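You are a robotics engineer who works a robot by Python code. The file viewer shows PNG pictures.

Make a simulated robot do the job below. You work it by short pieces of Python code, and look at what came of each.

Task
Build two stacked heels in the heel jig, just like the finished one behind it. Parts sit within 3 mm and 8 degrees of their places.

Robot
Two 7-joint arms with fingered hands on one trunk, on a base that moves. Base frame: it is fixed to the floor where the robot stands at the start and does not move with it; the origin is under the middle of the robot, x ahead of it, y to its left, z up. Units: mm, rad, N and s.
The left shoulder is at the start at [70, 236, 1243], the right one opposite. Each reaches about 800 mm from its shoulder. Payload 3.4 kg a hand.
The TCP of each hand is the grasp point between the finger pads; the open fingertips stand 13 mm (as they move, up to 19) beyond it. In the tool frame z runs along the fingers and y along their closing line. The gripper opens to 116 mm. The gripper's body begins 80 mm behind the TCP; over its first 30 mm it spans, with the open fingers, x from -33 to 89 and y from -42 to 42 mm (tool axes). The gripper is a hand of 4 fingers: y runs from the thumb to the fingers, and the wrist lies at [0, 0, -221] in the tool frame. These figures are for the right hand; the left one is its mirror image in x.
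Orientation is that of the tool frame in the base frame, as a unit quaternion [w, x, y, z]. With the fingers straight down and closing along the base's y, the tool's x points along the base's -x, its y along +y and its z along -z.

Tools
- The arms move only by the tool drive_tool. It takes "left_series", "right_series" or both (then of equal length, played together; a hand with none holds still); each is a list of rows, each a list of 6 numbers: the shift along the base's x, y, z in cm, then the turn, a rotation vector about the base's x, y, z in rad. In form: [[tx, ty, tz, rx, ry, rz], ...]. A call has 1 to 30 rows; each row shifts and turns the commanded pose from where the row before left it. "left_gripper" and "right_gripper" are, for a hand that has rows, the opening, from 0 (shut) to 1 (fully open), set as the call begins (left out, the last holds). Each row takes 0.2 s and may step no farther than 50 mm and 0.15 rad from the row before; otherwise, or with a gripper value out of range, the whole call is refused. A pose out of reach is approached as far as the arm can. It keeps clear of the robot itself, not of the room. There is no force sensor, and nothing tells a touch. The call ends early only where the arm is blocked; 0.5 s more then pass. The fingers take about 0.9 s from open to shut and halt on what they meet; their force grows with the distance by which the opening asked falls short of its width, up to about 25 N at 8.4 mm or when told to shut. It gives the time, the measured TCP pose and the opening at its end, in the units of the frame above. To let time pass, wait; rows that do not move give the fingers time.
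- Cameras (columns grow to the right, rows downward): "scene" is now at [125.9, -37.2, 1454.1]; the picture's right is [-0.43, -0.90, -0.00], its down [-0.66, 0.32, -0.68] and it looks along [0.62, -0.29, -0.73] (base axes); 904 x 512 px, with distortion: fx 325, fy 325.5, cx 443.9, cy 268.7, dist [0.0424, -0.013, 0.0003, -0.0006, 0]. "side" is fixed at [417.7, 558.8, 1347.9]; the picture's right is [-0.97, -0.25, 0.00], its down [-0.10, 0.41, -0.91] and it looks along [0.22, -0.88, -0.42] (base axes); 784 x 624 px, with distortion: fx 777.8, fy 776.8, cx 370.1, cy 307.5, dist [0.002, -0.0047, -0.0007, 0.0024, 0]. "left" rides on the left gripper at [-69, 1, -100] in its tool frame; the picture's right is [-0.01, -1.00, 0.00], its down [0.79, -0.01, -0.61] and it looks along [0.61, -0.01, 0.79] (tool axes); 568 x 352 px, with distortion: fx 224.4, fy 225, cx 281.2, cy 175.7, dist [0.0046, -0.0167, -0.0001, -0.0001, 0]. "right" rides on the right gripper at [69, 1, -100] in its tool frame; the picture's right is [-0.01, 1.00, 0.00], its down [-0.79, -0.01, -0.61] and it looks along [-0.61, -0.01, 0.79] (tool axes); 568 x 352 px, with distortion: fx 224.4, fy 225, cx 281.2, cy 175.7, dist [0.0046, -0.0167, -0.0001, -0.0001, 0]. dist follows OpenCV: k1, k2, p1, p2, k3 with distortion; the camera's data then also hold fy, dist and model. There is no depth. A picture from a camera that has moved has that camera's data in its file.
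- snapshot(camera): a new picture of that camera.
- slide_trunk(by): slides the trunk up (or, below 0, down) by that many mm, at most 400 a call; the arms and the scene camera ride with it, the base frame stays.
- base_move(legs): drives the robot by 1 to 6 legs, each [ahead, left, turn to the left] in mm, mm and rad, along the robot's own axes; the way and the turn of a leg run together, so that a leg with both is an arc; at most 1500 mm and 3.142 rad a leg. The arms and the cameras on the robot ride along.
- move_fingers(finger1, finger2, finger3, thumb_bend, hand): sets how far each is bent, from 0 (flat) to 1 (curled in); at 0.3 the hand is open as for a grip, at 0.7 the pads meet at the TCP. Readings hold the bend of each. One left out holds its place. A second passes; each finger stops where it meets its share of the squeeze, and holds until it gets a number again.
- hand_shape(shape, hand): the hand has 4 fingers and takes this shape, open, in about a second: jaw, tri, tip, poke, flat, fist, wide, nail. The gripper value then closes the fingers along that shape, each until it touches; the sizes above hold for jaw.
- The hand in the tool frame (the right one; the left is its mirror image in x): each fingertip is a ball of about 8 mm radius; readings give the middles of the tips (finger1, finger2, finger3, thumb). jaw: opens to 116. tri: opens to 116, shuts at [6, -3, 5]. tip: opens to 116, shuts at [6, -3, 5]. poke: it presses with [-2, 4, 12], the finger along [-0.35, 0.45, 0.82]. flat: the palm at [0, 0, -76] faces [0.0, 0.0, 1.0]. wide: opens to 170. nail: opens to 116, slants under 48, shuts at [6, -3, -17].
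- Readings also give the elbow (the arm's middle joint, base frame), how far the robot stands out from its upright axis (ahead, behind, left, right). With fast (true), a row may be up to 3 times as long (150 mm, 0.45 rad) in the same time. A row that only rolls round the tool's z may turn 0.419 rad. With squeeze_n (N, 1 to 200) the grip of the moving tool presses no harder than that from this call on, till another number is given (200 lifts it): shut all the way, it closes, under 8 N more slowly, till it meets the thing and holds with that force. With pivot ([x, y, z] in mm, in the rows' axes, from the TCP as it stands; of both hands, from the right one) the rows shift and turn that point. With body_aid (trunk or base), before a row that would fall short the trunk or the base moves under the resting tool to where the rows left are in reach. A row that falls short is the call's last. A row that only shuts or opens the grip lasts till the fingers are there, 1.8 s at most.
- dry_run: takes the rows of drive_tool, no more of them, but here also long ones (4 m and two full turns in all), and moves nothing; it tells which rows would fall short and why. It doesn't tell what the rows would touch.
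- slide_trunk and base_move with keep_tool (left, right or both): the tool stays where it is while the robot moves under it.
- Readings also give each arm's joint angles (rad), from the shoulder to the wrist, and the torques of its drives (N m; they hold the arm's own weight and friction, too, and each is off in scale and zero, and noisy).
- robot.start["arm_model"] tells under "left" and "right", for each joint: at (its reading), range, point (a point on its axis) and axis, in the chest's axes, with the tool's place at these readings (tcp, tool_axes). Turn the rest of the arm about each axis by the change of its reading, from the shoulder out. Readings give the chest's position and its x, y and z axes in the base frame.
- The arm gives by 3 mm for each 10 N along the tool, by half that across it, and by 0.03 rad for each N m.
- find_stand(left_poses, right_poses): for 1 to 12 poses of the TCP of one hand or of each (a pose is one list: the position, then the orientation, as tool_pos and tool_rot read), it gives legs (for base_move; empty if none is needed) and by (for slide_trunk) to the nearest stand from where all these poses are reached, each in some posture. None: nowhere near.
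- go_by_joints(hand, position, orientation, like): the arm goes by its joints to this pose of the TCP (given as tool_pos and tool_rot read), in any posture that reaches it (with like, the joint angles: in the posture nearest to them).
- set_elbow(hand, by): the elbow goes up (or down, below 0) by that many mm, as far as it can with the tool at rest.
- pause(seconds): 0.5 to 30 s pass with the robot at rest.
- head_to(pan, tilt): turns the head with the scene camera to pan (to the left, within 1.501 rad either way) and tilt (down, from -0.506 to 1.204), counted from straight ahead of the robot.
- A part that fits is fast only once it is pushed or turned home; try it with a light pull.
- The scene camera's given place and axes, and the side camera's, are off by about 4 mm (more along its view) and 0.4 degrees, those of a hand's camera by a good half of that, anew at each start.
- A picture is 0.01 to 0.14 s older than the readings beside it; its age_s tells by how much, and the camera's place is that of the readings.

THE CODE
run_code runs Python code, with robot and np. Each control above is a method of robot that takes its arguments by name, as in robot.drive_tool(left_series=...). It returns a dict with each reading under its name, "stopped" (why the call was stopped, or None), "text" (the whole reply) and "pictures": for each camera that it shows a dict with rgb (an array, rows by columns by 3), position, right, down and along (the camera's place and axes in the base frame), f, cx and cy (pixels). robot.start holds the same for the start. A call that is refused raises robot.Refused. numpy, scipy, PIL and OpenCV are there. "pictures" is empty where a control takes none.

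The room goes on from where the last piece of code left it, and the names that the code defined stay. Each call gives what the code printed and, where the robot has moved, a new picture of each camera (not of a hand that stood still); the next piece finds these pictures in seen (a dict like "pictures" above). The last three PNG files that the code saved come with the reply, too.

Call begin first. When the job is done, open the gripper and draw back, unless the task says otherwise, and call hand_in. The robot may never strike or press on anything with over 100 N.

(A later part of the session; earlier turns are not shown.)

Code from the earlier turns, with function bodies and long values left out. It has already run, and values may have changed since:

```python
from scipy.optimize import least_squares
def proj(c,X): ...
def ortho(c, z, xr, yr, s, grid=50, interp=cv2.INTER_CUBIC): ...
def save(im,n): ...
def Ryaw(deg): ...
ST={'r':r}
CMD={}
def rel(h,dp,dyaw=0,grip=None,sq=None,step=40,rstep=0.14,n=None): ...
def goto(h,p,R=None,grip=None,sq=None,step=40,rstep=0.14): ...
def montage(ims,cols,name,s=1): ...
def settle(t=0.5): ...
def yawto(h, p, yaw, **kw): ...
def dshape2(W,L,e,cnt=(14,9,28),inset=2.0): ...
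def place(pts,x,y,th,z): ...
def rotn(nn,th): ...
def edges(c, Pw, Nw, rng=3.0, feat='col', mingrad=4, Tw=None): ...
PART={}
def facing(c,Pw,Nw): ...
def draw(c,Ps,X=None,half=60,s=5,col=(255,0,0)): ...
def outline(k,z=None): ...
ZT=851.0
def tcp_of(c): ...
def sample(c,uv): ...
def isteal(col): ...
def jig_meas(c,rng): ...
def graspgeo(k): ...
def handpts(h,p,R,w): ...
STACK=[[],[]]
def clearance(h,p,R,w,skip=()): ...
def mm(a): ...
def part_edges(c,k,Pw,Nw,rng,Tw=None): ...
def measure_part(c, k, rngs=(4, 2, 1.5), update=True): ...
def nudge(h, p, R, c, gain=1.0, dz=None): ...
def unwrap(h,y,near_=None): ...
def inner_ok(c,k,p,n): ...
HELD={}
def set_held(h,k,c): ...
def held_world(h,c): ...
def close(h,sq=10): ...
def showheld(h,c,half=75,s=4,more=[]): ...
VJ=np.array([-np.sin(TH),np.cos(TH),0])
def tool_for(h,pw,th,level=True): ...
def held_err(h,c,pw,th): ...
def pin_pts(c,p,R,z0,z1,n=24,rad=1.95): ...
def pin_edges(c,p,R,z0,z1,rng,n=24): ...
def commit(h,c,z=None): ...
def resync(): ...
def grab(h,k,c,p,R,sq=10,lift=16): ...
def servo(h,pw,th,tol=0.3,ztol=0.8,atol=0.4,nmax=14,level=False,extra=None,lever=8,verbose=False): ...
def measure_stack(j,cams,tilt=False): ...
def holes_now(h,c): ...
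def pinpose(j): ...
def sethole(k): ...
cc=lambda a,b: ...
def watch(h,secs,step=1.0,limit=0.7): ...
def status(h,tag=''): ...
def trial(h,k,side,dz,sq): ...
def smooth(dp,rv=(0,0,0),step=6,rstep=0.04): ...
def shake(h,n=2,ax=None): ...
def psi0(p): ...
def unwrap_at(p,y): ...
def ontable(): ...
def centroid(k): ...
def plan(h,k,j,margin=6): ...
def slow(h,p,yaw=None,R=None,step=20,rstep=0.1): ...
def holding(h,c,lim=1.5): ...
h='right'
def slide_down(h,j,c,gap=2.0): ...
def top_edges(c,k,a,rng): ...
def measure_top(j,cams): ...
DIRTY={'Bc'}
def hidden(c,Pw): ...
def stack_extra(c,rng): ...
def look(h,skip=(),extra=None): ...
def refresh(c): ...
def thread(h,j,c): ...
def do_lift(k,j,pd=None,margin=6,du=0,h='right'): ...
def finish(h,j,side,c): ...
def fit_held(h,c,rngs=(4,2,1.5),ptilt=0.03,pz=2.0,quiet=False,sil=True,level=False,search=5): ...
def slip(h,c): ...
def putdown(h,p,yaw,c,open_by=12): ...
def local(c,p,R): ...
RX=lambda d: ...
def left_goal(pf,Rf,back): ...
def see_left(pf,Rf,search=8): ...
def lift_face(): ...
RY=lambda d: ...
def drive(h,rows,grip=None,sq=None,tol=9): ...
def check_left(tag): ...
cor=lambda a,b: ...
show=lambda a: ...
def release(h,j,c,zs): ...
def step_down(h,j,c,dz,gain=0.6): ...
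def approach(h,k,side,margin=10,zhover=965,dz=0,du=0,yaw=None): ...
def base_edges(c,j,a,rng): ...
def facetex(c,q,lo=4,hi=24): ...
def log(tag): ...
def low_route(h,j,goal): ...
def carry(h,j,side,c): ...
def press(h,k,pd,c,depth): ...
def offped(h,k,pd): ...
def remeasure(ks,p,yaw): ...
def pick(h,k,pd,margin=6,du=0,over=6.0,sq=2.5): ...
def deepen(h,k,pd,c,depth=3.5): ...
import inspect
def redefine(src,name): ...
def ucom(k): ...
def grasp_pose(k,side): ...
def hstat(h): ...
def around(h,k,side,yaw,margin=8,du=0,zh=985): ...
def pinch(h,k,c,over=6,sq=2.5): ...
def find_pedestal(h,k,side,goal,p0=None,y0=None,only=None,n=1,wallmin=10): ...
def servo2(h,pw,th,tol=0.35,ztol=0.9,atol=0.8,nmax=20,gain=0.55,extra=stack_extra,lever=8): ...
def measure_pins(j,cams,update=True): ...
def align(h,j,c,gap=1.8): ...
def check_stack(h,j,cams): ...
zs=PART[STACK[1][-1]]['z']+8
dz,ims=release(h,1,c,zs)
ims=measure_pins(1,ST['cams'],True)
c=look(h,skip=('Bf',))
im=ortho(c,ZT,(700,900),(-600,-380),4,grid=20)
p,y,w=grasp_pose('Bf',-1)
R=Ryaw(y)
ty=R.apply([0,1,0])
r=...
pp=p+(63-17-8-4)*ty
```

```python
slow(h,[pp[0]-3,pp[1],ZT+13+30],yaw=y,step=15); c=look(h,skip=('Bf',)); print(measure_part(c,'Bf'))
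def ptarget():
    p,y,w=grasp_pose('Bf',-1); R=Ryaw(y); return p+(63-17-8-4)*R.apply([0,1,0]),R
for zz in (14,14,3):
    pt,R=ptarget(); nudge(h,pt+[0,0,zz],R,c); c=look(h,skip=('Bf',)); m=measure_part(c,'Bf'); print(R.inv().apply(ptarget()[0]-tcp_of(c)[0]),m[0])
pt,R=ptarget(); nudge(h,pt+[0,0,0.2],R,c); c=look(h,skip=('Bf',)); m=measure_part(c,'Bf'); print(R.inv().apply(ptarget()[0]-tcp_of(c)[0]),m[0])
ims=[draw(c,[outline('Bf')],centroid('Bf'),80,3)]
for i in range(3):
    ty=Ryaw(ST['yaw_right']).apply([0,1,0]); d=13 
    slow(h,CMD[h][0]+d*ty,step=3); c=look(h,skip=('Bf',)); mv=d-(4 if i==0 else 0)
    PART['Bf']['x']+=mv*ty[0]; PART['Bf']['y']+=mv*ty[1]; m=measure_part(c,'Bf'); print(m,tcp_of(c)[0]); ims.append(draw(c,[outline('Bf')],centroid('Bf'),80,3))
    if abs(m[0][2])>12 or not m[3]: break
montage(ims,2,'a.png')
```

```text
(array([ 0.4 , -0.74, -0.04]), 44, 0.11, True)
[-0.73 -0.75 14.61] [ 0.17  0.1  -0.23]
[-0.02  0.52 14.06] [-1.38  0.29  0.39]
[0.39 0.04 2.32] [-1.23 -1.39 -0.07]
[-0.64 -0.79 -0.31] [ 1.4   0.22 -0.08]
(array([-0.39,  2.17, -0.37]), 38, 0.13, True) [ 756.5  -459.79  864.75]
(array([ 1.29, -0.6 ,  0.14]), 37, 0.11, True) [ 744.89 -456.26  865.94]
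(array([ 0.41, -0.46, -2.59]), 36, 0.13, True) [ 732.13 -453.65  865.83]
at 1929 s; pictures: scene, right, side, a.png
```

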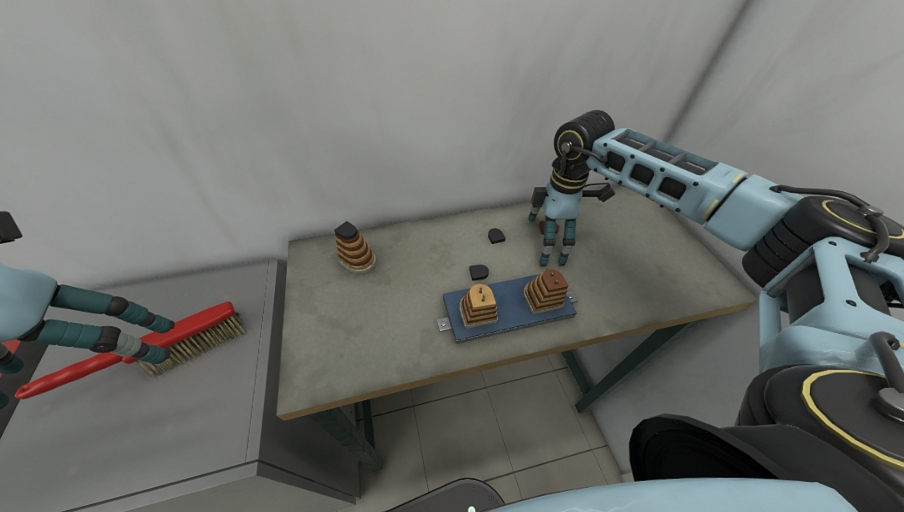

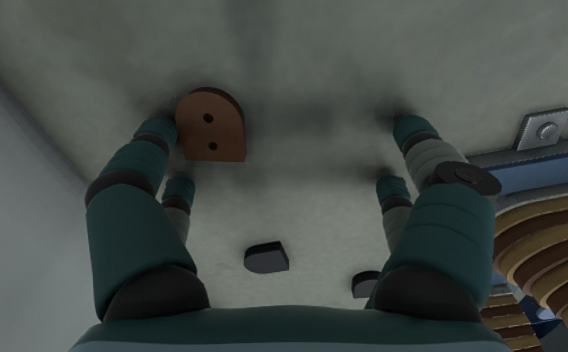

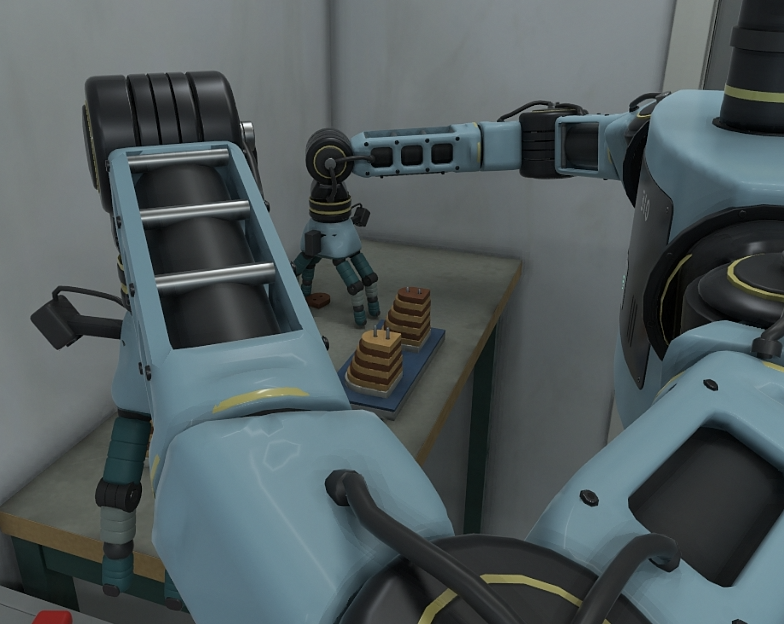

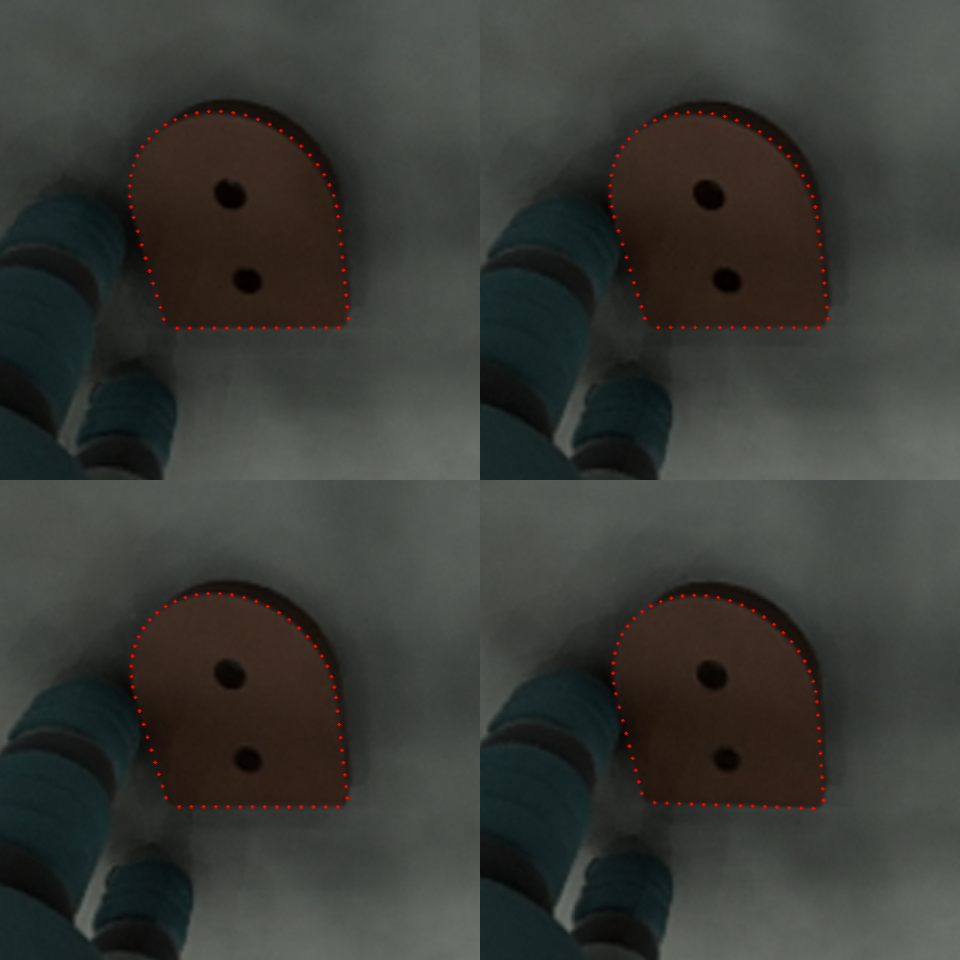

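```python
ty=Ryaw(ST['yaw_right']).apply([0,1,0]); slow(h,CMD[h][0]-4*ty,step=3); slow(h,CMD[h][0]+[0,0,30],step=10)
drive(h,[[0]*6]*3,grip=50/116); goto(h,[*CMD[h][0][:2],940]); c=look(h,skip=('Bf',)); print(measure_part(c,'Bf')); sethole('Bf'); print(PART['Bf'])
goto(h,[*CMD[h][0][:2],990])
pw,th=pinpose(0); cams=[]
yawto(h,pw+[8,0,985]-5*VJ,84); cams.append(look(h))
yawto(h,pw+[0,0,985]-10*VJ,130); cams.append(look(h))
yawto(h,pw+[-10,0,985],173.8); cams.append(look(h))
print(measure_top(0,cams)); ims=measure_pins(0,cams,True); montage(ims,3,'a.png')
for k in ('K1','K2'): print(k,PART[k])
```

```text
(array([ 0.36,  1.5 , -0.11]), 42, 0.11, True)
{'x': np.float64(766.3778117435712), 'y': np.float64(-472.9603937802027), 'th': np.float64(-1.9502191000171216), 'W': 34, 'L': 39, 'e': 10, 'z': np.float64(858.8876279666908)}
  top Tc off pins [-0.18  0.3 ] -1.8 deg z err 0.01 n [77, 70, 55] res 0.19
0.010915945875012767
  pins 0 off seat [0.09 1.13] -1.90 deg moved [ 0.   -0.11] top off pins [-0.18  0.41] -1.4 deg n [32, 32, 32] res 0.45
K1 {'x': np.float64(772.776291593069), 'y': np.float64(-358.7306264140106), 'th': np.float64(-0.05328357402899557), 'z': np.float64(859.6359494720313), 'W': 31, 'L': 36, 'e': 10}
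K2 {'x': np.float64(702.5516589999683), 'y': np.float64(-278.31923584017767), 'th': np.float64(-1.7496924331108135), 'z': np.float64(859.4792774177826), 'W': 31, 'L': 36, 'e': 10}
at 1942 s; pictures: scene, right, side, a.png
```

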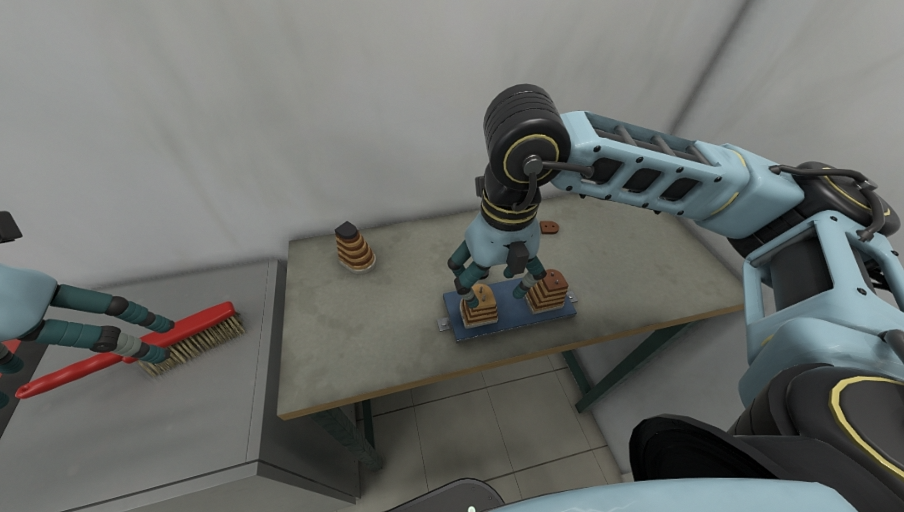

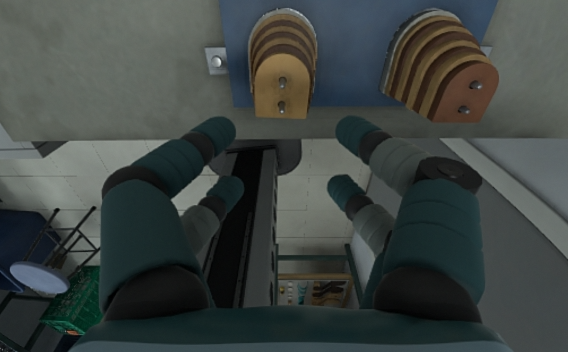

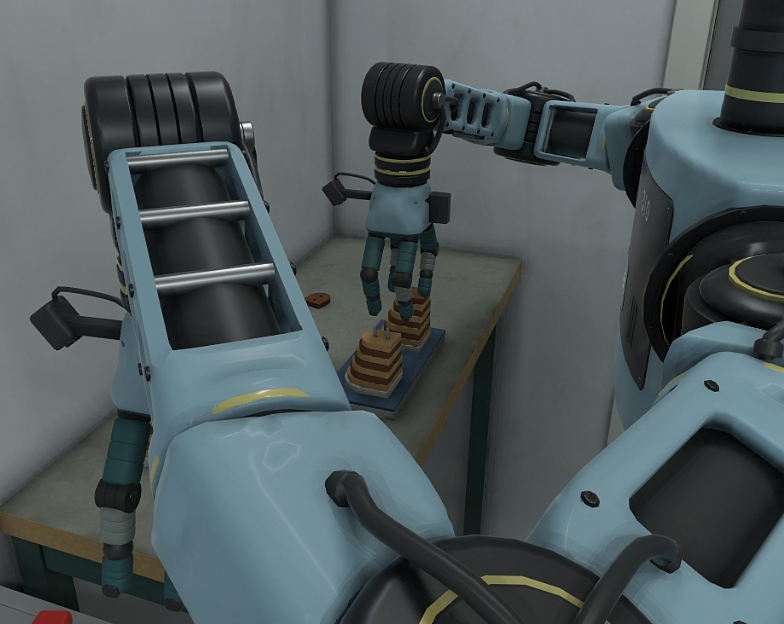

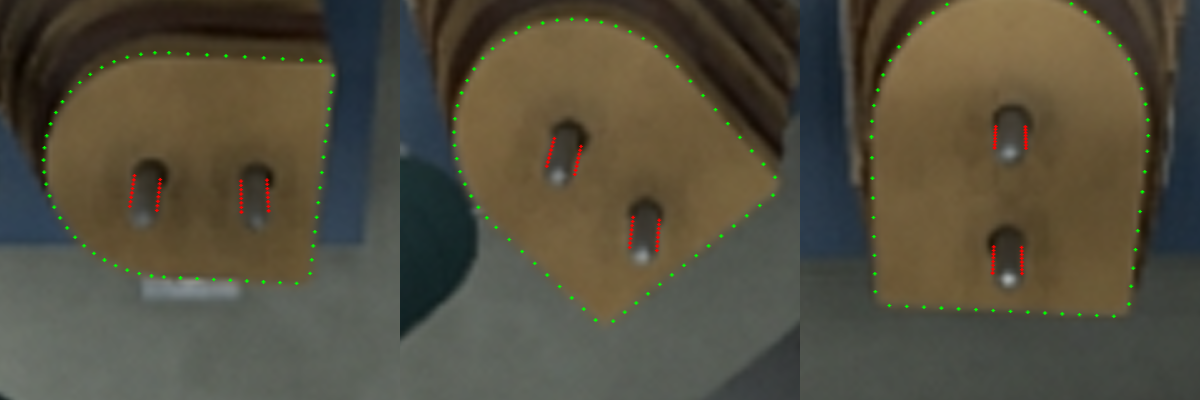

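```python
c=remeasure(['K1','K2'],[740,-315,985],84)
p,y,w=grasp_pose('Bf',-1); print(p,y,clearance(h,p,Ryaw(y),w+8,skip=('Bf',)))
for o in find_pedestal(h,'Bf',-1,174,n=5,wallmin=12): print(o)
for o in find_pedestal(h,'Bf',-1,174,n=3,only='K2'): print(o)
```

```text
remeasured K1 (array([-0.08, -0.84, -0.13]), 49, 0.07, False) [0.39 0.46 0.45]
  remeasured K2 (array([-0.28, -0.49,  0.14]), 40, 0.05, False) [0.39 0.46 0.45]
[ 770.5  -462.63  864.  ] 68.26067644321716 [('wall', 20.0), ('K1', 51.3), ('jig', 77.3)]
{'cost': 148, 'b': 'K1', 'y': np.float64(176.68754750586209), 'p': array([ 760.09, -358.83,  869.34]), 'm': np.float64(8.5), 'y0': np.float64(68.26067644321715), 'cl': ('wall', 12.6), 'path': ('K1', 6.9), 'side': -1}
{'cost': 148, 'b': 'K1', 'y': np.float64(173.68754750586209), 'p': array([ 760.18, -357.84,  869.34]), 'm': np.float64(8.5), 'y0': np.float64(68.26067644321715), 'cl': ('wall', 12.5), 'path': ('K1', 6.9), 'side': -1}
{'cost': 150, 'b': 'K1', 'y': np.float64(179.68754750586209), 'p': array([ 760.06, -359.82,  869.34]), 'm': np.float64(8.5), 'y0': np.float64(68.26067644321715), 'cl': ('wall', 12.8), 'path': ('K1', 6.9), 'side': -1}
{'cost': 151, 'b': 'K1', 'y': np.float64(170.68754750586209), 'p': array([ 760.31, -356.85,  869.34]), 'm': np.float64(8.4), 'y0': np.float64(68.26067644321715), 'cl': ('wall', 12.6), 'path': ('K1', 6.9), 'side': -1}
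{'cost': 153, 'b': 'K1', 'y': np.float64(182.68754750586209), 'p': array([ 760.08, -360.82,  869.34]), 'm': np.float64(8.4), 'y0': np.float64(68.26067644321715), 'cl': ('wall', 13.2), 'path': ('K1', 6.9), 'side': -1}
{'cost': 227, 'b': 'K2', 'y': np.float64(66.50954111846033), 'p': array([ 707.25, -273.56,  869.18]), 'm': np.float64(8.3), 'y0': np.float64(68.26067644321715), 'cl': ('jig', 4.4), 'path': ('K1', 6.9), 'side': -1}
{'cost': 229, 'b': 'K2', 'y': np.float64(63.509541118460334), 'p': array([ 707.84, -273.9 ,  869.18]), 'm': np.float64(8.3), 'y0': np.float64(68.26067644321715), 'cl': ('jig', 4.5), 'path': ('K1', 6.9), 'side': -1}
{'cost': 230, 'b': 'K2', 'y': np.float64(78.50954111846033), 'p': array([ 704.94, -266.47,  869.18]), 'm': np.float64(8.5), 'y0': np.float64(68.26067644321715), 'cl': ('jig', 4.1), 'path': ('K1', 6.9), 'side': -1}
at 1946 s; pictures: scene, right, side
```

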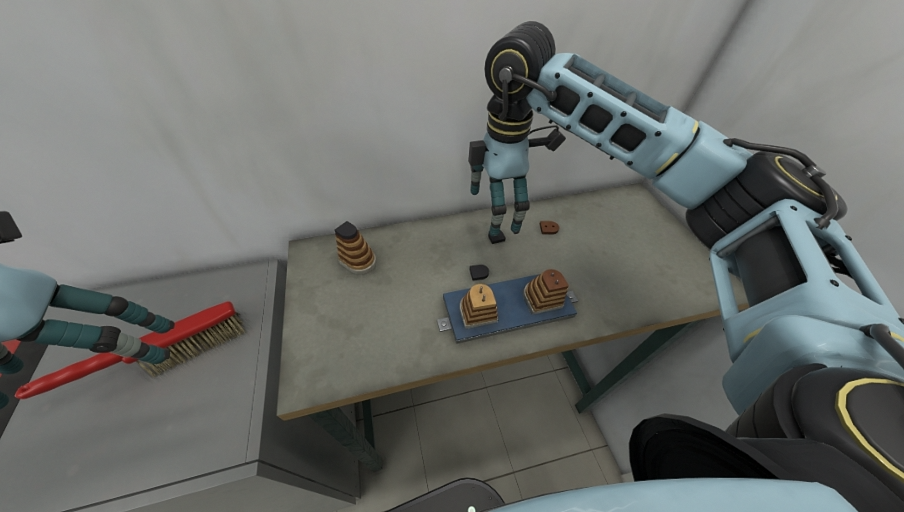

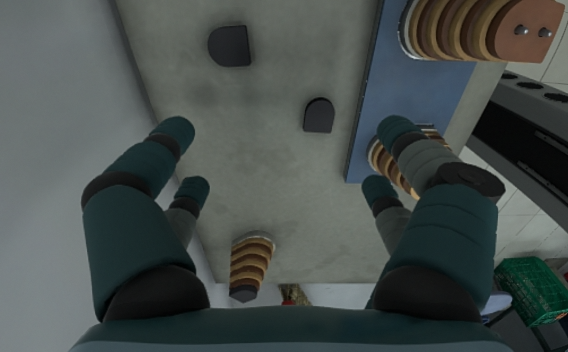

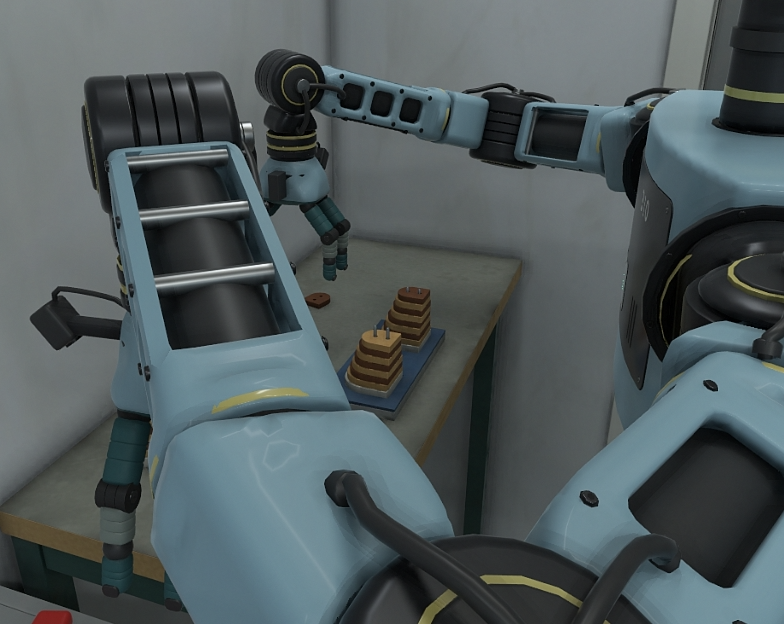

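```python
pd=find_pedestal(h,'Bf',-1,174,wallmin=12)[0]
drive(h,[[0]*6]*3,grip=42/116)
c=around(h,'Bf',-1,pd['y0'],zh=975)
c=pinch(h,'Bf',c); ims=[showheld(h,c,70,3)]
slow(h,CMD[h][0]+[0,0,18],step=5); c=look(h); print('lifted',holding(h,c,1.0))
c,im=deepen(h,'Bf',pd,c,depth=3.2); DIRTY.add(pd['b']); print(hstat(h), ST['r']['stands out'][0]+230)
montage(ims+im,3,'a.png')
```

```text
around it [-1.04 -0.12 -3.53] (array([-0.73, -0.24,  0.06]), 51, 0.19, True)
  tcp z 863.13 err in tool [-0.36 -0.23]
  closed w 31.9 of 34 [ 23.3   4.1  20.1   3.2 -20.2   3.5 -24.2   4.2]
   com [18.37  0.4   4.9 ] pitch -0.0 roll 0.1 twist 0.0
lifted [-0.43  0.21 -0.45  0.03]
  over pedestal [-0.63 -0.28 -0.58 -0.31]
  pressed: tcp z err -1.22 [-0.38  0.14]
  held Bf in tool [10.42  0.8   0.48] u 57.29 up [ 0.39 -0.04] n 64 res 0.16
  held Bf in tool [10.33  0.56  1.74] u 57.3 up [ 0.1  -0.34] n 79 res 0.07
  w 30.3
com [18.21  0.53  1.75] pitch 0.1 roll -0.3 twist -0.2 855.0
at 1980 s; pictures: scene, right, side, a.png
```

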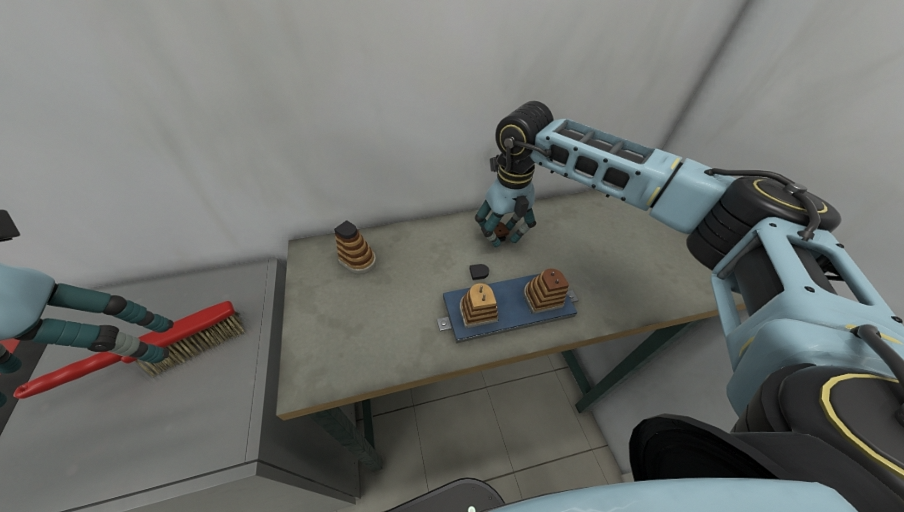

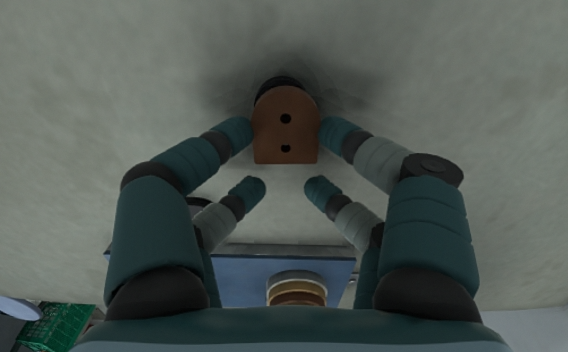

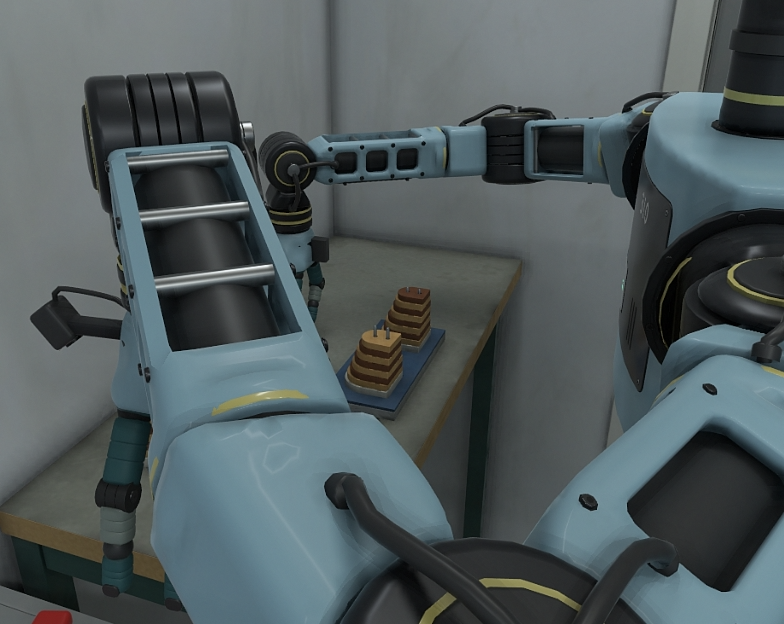

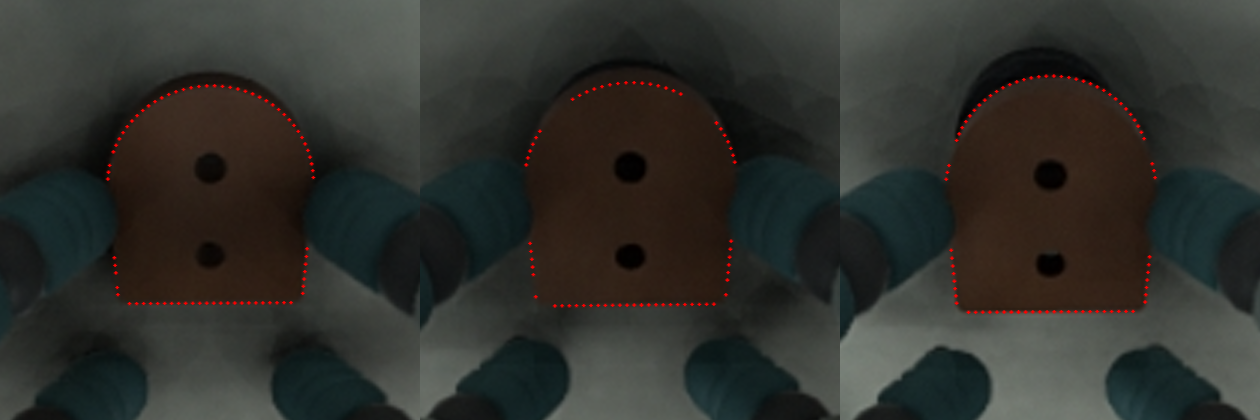

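```python
c=carry(h,0,-1,c); print(hstat(h))
c,ok=align(h,0,c); print(ok,holding(h,c,1.0))
if ok:
    for dz in (4.5,4,4):
        c,went,s=step_down(h,0,c,dz,0.6)
        if went<dz-2.4 or s[0][2]<-1.0 or np.abs(s[1][:2]).max()>3: print('caught?'); break
montage([showheld(h,c,70,5)],1,'a.png')
```

```text
route [[724.0, -254.0]] [172.] 5.9
  up [0.04 0.55 0.08 1.43]
  over pins [0.03 0.5  0.05 1.24]
  held Bf in tool [10.24  0.57  1.39] u 57.22 up [-2.85 -0.13] n 53 res 0.09
com [18.11  0.54  1.  ] pitch -2.8 roll -0.1 twist -0.2
   servo [[0.1, -0.4, -4.8], [0.5, 0.8, 0.4], [0.3, -0.6, 0.4], [0.3, -0.5, 0.4], [-0.1, 0.2, -0.0]] -0.1 (0, [40, 13, 80, 0]) True
True [-0.04  0.08 -0.   -0.22]
   z 950.2 went 4.8/4.5 xy -0.2 -0.2 slip 0.5 tilt 1.0
   z 945.5 went 4.7/4.0 xy 1.0 0.2 slip 0.4 tilt 1.5
   z 941.6 went 3.9/4.0 xy 0.3 -0.6 slip 0.6 tilt 1.5
at 1998 s; pictures: scene, right, side, a.png
```

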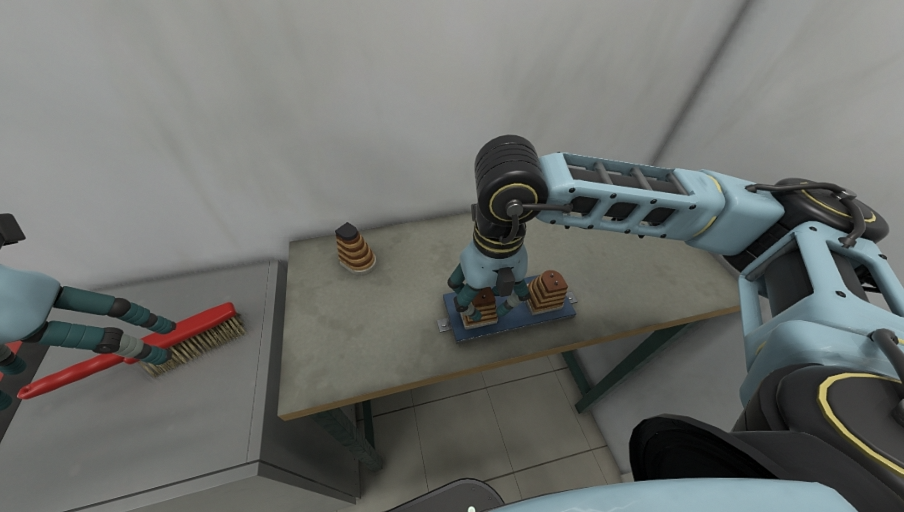

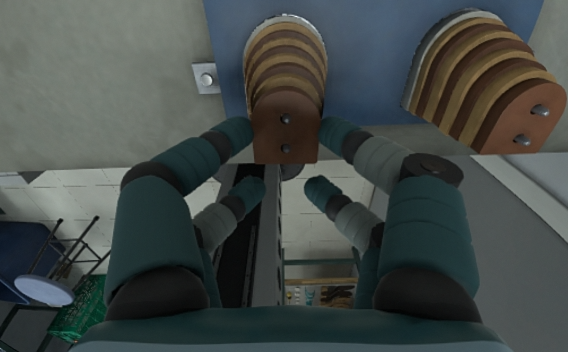

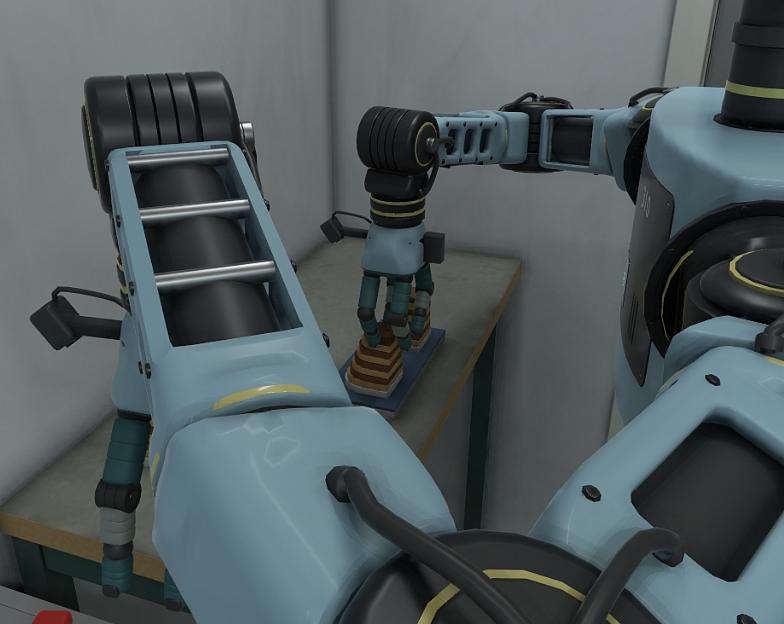

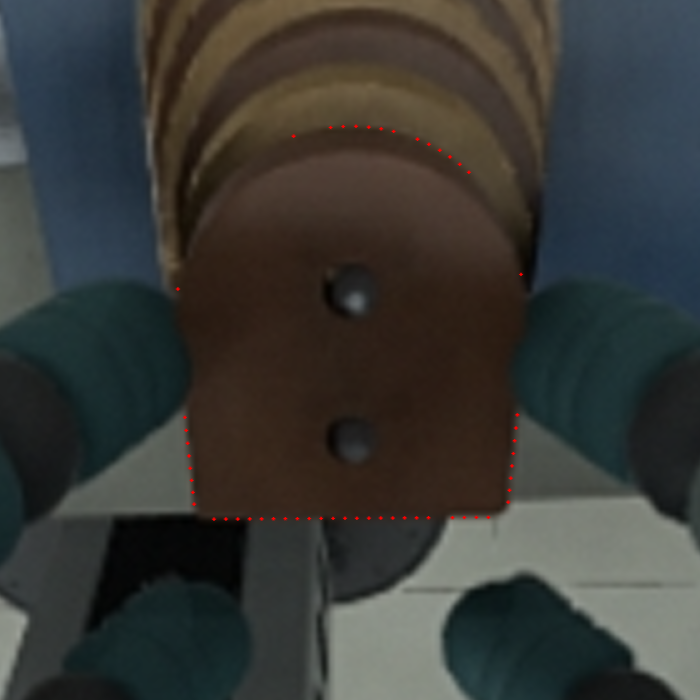

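```python
zs=PART[STACK[0][-1]]['z']+8; ST['hold']=None; dz,ims=release(h,0,c,zs); print(STACK,dz,PART['Bf'])
ims2=measure_pins(0,ST['cams'],True)
montage(ims,2,'a.png'); montage(ims2,3,'b.png')
```

```text
top Bf off pins [-0.27  0.27] 0.0 deg z err -0.06 n [41, 50, 77] res 0.13
[['W1', 'Td', 'Be', 'Te', 'Bb', 'Ta', 'Bc', 'Tc', 'Bf'], ['W2', 'Tg', 'Bg', 'Tf', 'Bh', 'Tb', 'Ba', 'Th', 'Bd']] -0.060209247720081294 {'x': np.float64(596.5325802854326), 'y': np.float64(-239.0672283282669), 'th': np.float64(-0.14057810100767143), 'W': 34, 'L': 39, 'e': 10, 'z': np.float64(938.4401581894203)}
  pins 0 off seat [0.04 1.12] -1.27 deg moved [-0.05 -0.01] top off pins [-0.21  0.28] -0.6 deg n [32, 32, 32] res 0.55
at 2006 s; pictures: scene, right, side, a.png, b.png
```

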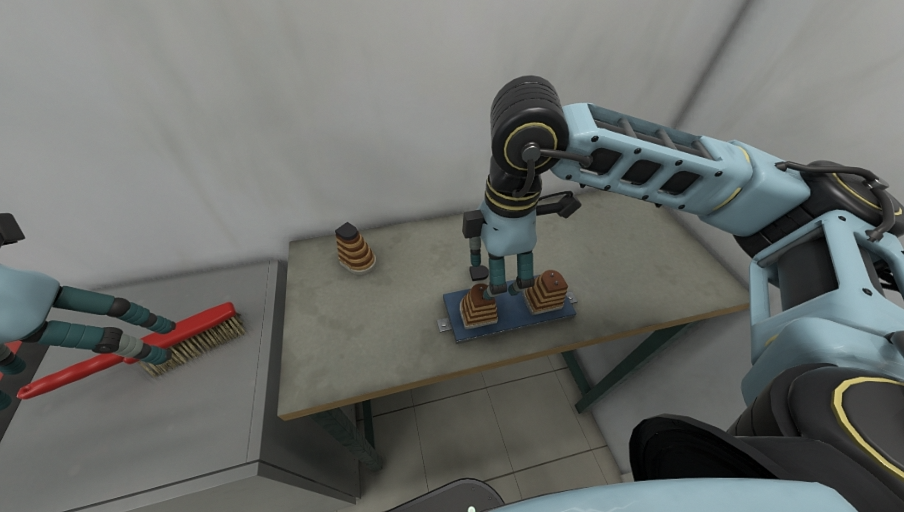

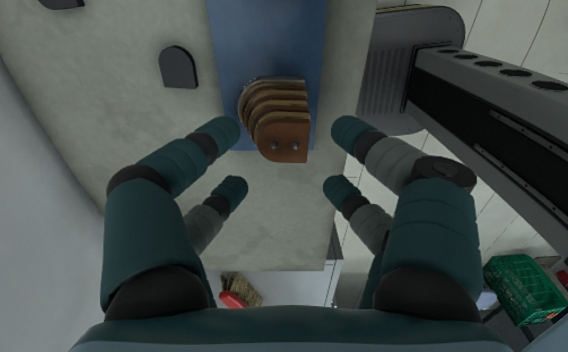

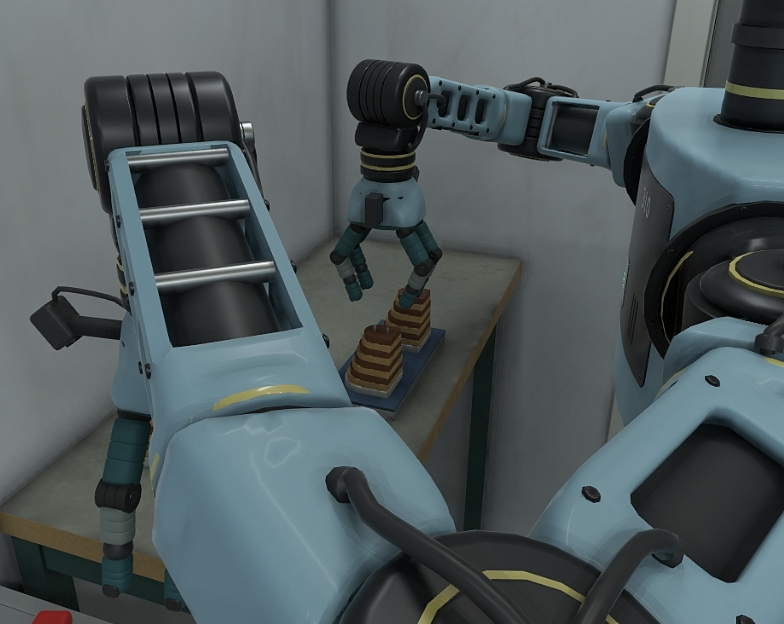

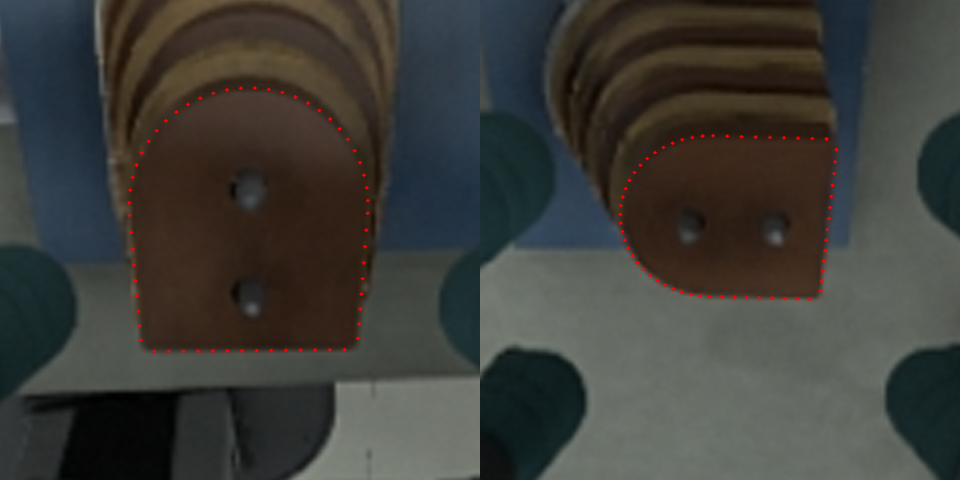

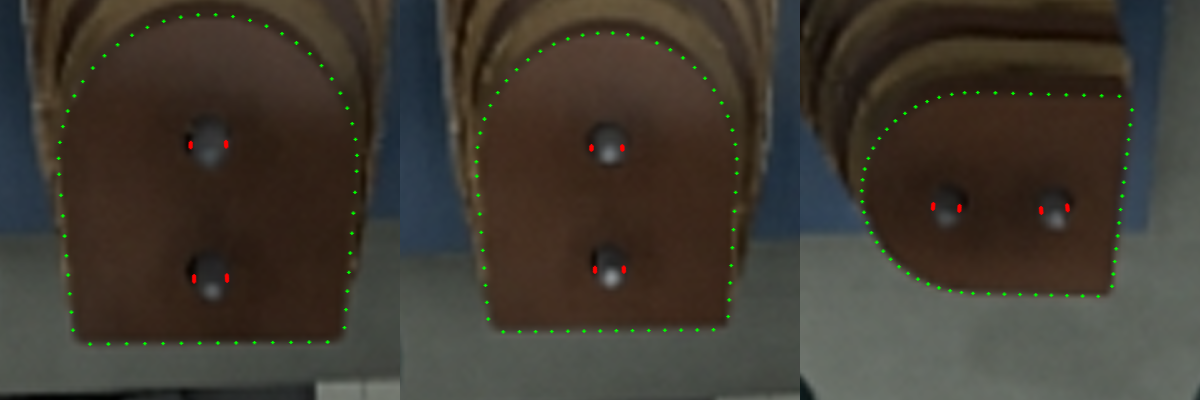

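```python
c=remeasure(['K1','K2'],[740,-330,985],84); cams=[c]
drive(h,[[0]*6]*3,grip=60/116)
goto(h,[755,-340,925]); cams.append(look(h))
yawto(h,[750,-360,925],177); cams.append(look(h))
k='K1'; q=PART[k]
def fitcap(k,cams):
    q=PART[k]; a=np.array([q['x'],q['y'],q['th'],q['z'],31,36.])
    for rng in (2.5,1.5,1.5):
        def geo(a):
            pts,nn=dshape2(a[4],a[5],10,(20,12,40)); return place(pts,*a[:4]),rotn(nn,a[2])
        Pw,Nw=geo(a); M=[]
        for c in cams:
            fc=facing(c,Pw,Nw); P2=Pw.copy(); P2[fc,2]=ZT; p,n,ok=edges(c,P2,Nw,rng,'col',3); ok&=inner_ok(c,k,p,n); M.append((c,fc,p,n,ok))
        def res(a):
            Pw,Nw=geo(a); r=[]
            for c,fc,p,n,ok in M:
                P2=Pw.copy(); P2[fc,2]=ZT; r.append(((proj(c,P2[ok])-p[ok])*n[ok]).sum(1))
            return np.concatenate(r)
        s=least_squares(res,a,loss='cauchy',f_scale=.3,x_scale=[1,1,.03,1,1,1]); a=s.x
    print(k,a,[int(m[4].sum()) for m in M],np.median(np.abs(s.fun))); return a
a=fitcap('K1',cams)
montage([draw(cc,[outline('K1')],centroid('K1'),50,5) for cc in cams],3,'a.png')
for k in ('K1','K2'):
  for side in (1,-1):
    p,y,w=grasp_pose(k,side); y=unwrap_at(p,y); print(k,side,p,'yaw %.0f q7 %.0f'%(y,psi0(p)-y),clearance(h,p,Ryaw(y),w+8,skip=(k,)),clearance(h,p,Ryaw(y),w+4,skip=(k,))[0])
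```

```text
remeasured K1 (array([0.05, 0.54, 0.23]), 47, 0.08, False) [0.39 0.46 0.45]
  remeasured K2 (array([-0.15,  0.47,  0.26]), 39, 0.12, False) [0.39 0.46 0.45]
K1 [ 773.48 -360.08   -0.05  859.75   31.03   35.88] [74, 84, 75] 0.15978819633872995
K1 1 [ 798.23 -360.34  864.  ] yaw -3 q7 116 [('wall', 3.4), ('K2', 64.3), ('Th', 90.7)] ('wall', 3.4)
K1 -1 [ 760.28 -358.39  864.  ] yaw 177 q7 -57 [('wall', 12.5), ('K2', 32.0), ('jig', 75.7)] ('wall', 12.5)
K2 1 [ 697.76 -303.48  864.  ] yaw 260 q7 -124 [('jig', -3.8), ('Be', 12.0), ('Te', 12.9)] ('jig', -2.0)
K2 -1 [ 704.25 -266.04  864.  ] yaw 80 q7 61 [('jig', -1.6), ('Be', 6.4), ('Te', 7.0)] ('jig', 0.3)
at 2014 s; pictures: scene, right, side, a.png
```

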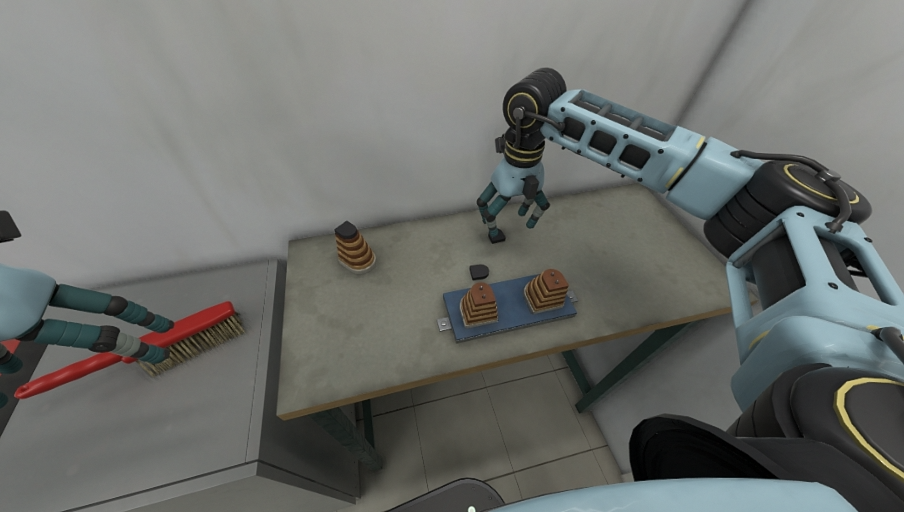

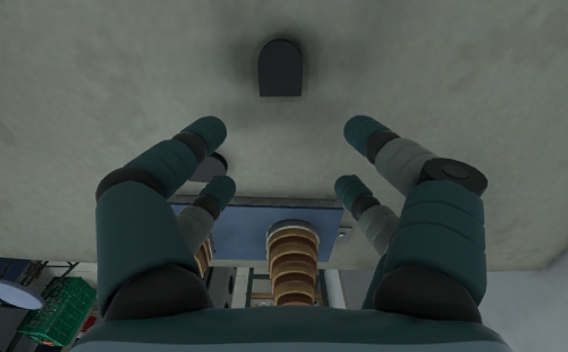

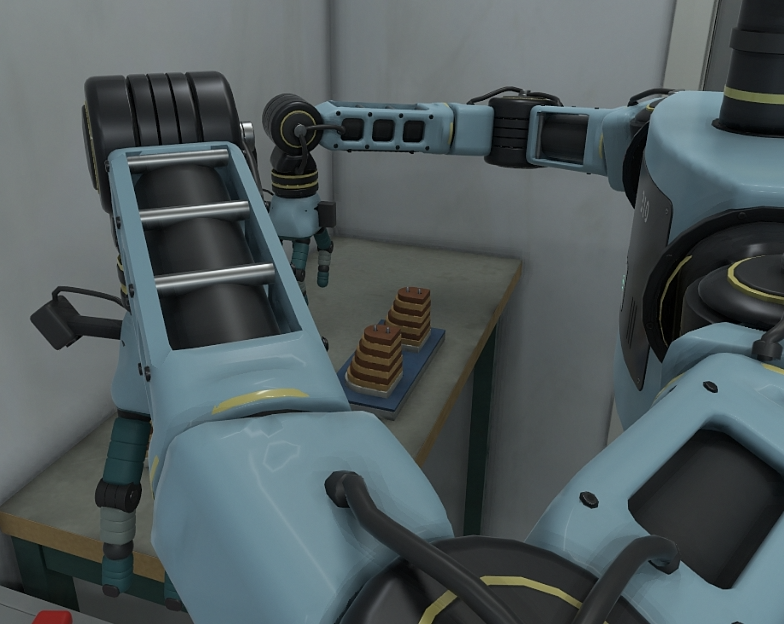

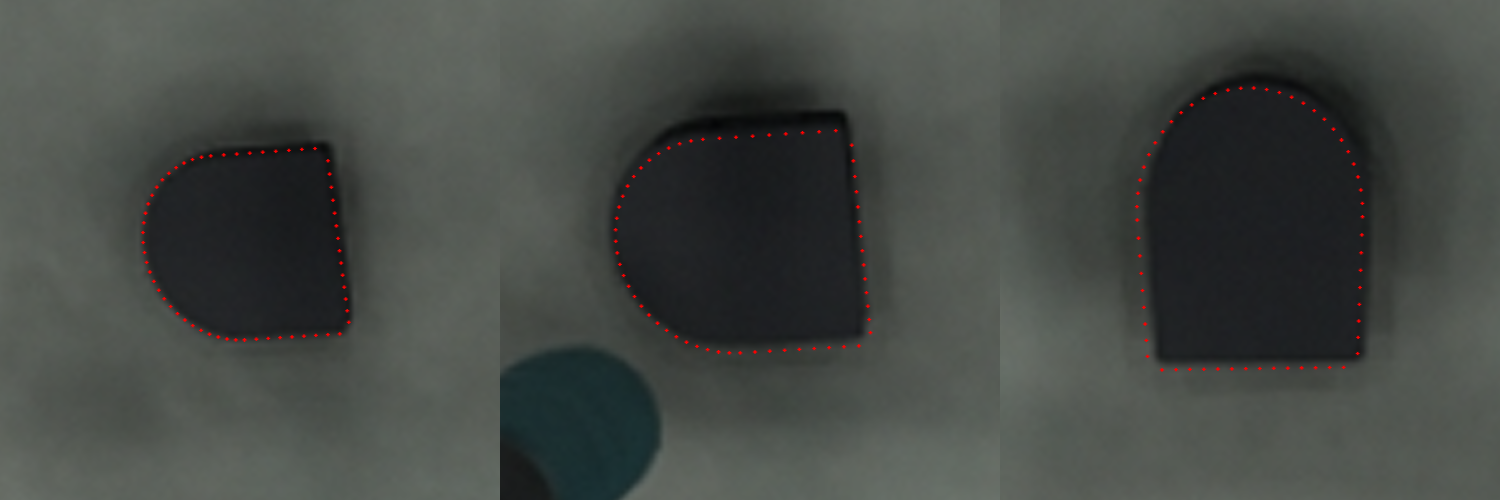

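```python
PART['K1'].update(x=a[0],y=a[1],th=a[2],z=859.8); PART['K2']['z']=859.8
def capres(h,c):
    # outward pixel offsets of the held cap's silhouette: flat end, one side, round end, other side
    p0,R0_=held_world(h,c); pts,nn=dshape2(31,36,10,(20,12,40)); pts=np.c_[pts,0*pts[:,0]]; nn=np.c_[nn,0*nn[:,0]]
    fc=facing(c,p0+R0_.apply(pts),R0_.apply(nn)); pts[fc,2]=-9; Pw=p0+R0_.apply(pts); p,n,ok=edges(c,Pw,R0_.apply(nn),3,'col',2); ci=sample(c,p-2.2*n); co=sample(c,p+2*n)
    ok&=(ci.max(1)<85)&(np.ptp(ci,axis=1)<14)&~isteal(co); d=((p-proj(c,Pw))*n).sum(1); HELD[h]['ol']=Pw; HELD[h]['ok']=ok
    return np.array([np.median(d[s][ok[s]]) if ok[s].sum()>=2 else np.nan for s in (slice(0,20),slice(20,32),slice(44,60),slice(72,84))])
_holding=holding
def holding(h,c,lim=1.5):
    if HELD[h]['k'][0]!='K': return _holding(h,c,lim)
    d=capres(h,c)
    if np.isnan(d).sum()>2 or np.nanmax(np.abs(d))>lim: raise RuntimeError('grip changed %s'%d)
    return d
c=around(h,'K1',-1,177,zh=925)
c=pinch(h,'K1',c); print(capres(h,c)); fit_held(h,c,level=True,quiet=True); print(hstat(h),capres(h,c)); ims=[showheld(h,c,60,4)]
slow(h,CMD[h][0]+[0,0,8],step=4); c=look(h); print(capres(h,c)); ims.append(showheld(h,c,60,4))
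for d in ([-25,0,0],[0,-20,0],[10,20,0]):
    slow(h,CMD[h][0]+d,step=15); c=look(h); print(capres(h,c))
ims.append(showheld(h,c,60,4)); montage(ims,3,'a.png')
```

```text
around it [ 0.46  0.04 -3.26] (array([0.08, 0.23, 0.5 ]), 41, 0.05, False)
  tcp z 863.29 err in tool [ 0.31 -0.31]
  closed w 28.8 of 31 [ 22.8   4.3  18.8   3.9 -18.2   4.1 -21.1   4.5]
   com [19.16  0.39  3.45] pitch 0.2 roll -0.3 twist -0.4
[ 0.   -0.1  -0.55  0.01]
com [18.76  0.48  4.  ] pitch 0.2 roll -0.3 twist -0.1 [-0.1  -0.   -0.02  0.21]
[-0.14  0.03  0.06  0.13]
[-0.57 -0.63   nan   nan]
[-0.19   nan  1.88 -0.17]
[-1.06   nan  0.64 -1.56]
at 2034 s; pictures: scene, right, side, a.png
```

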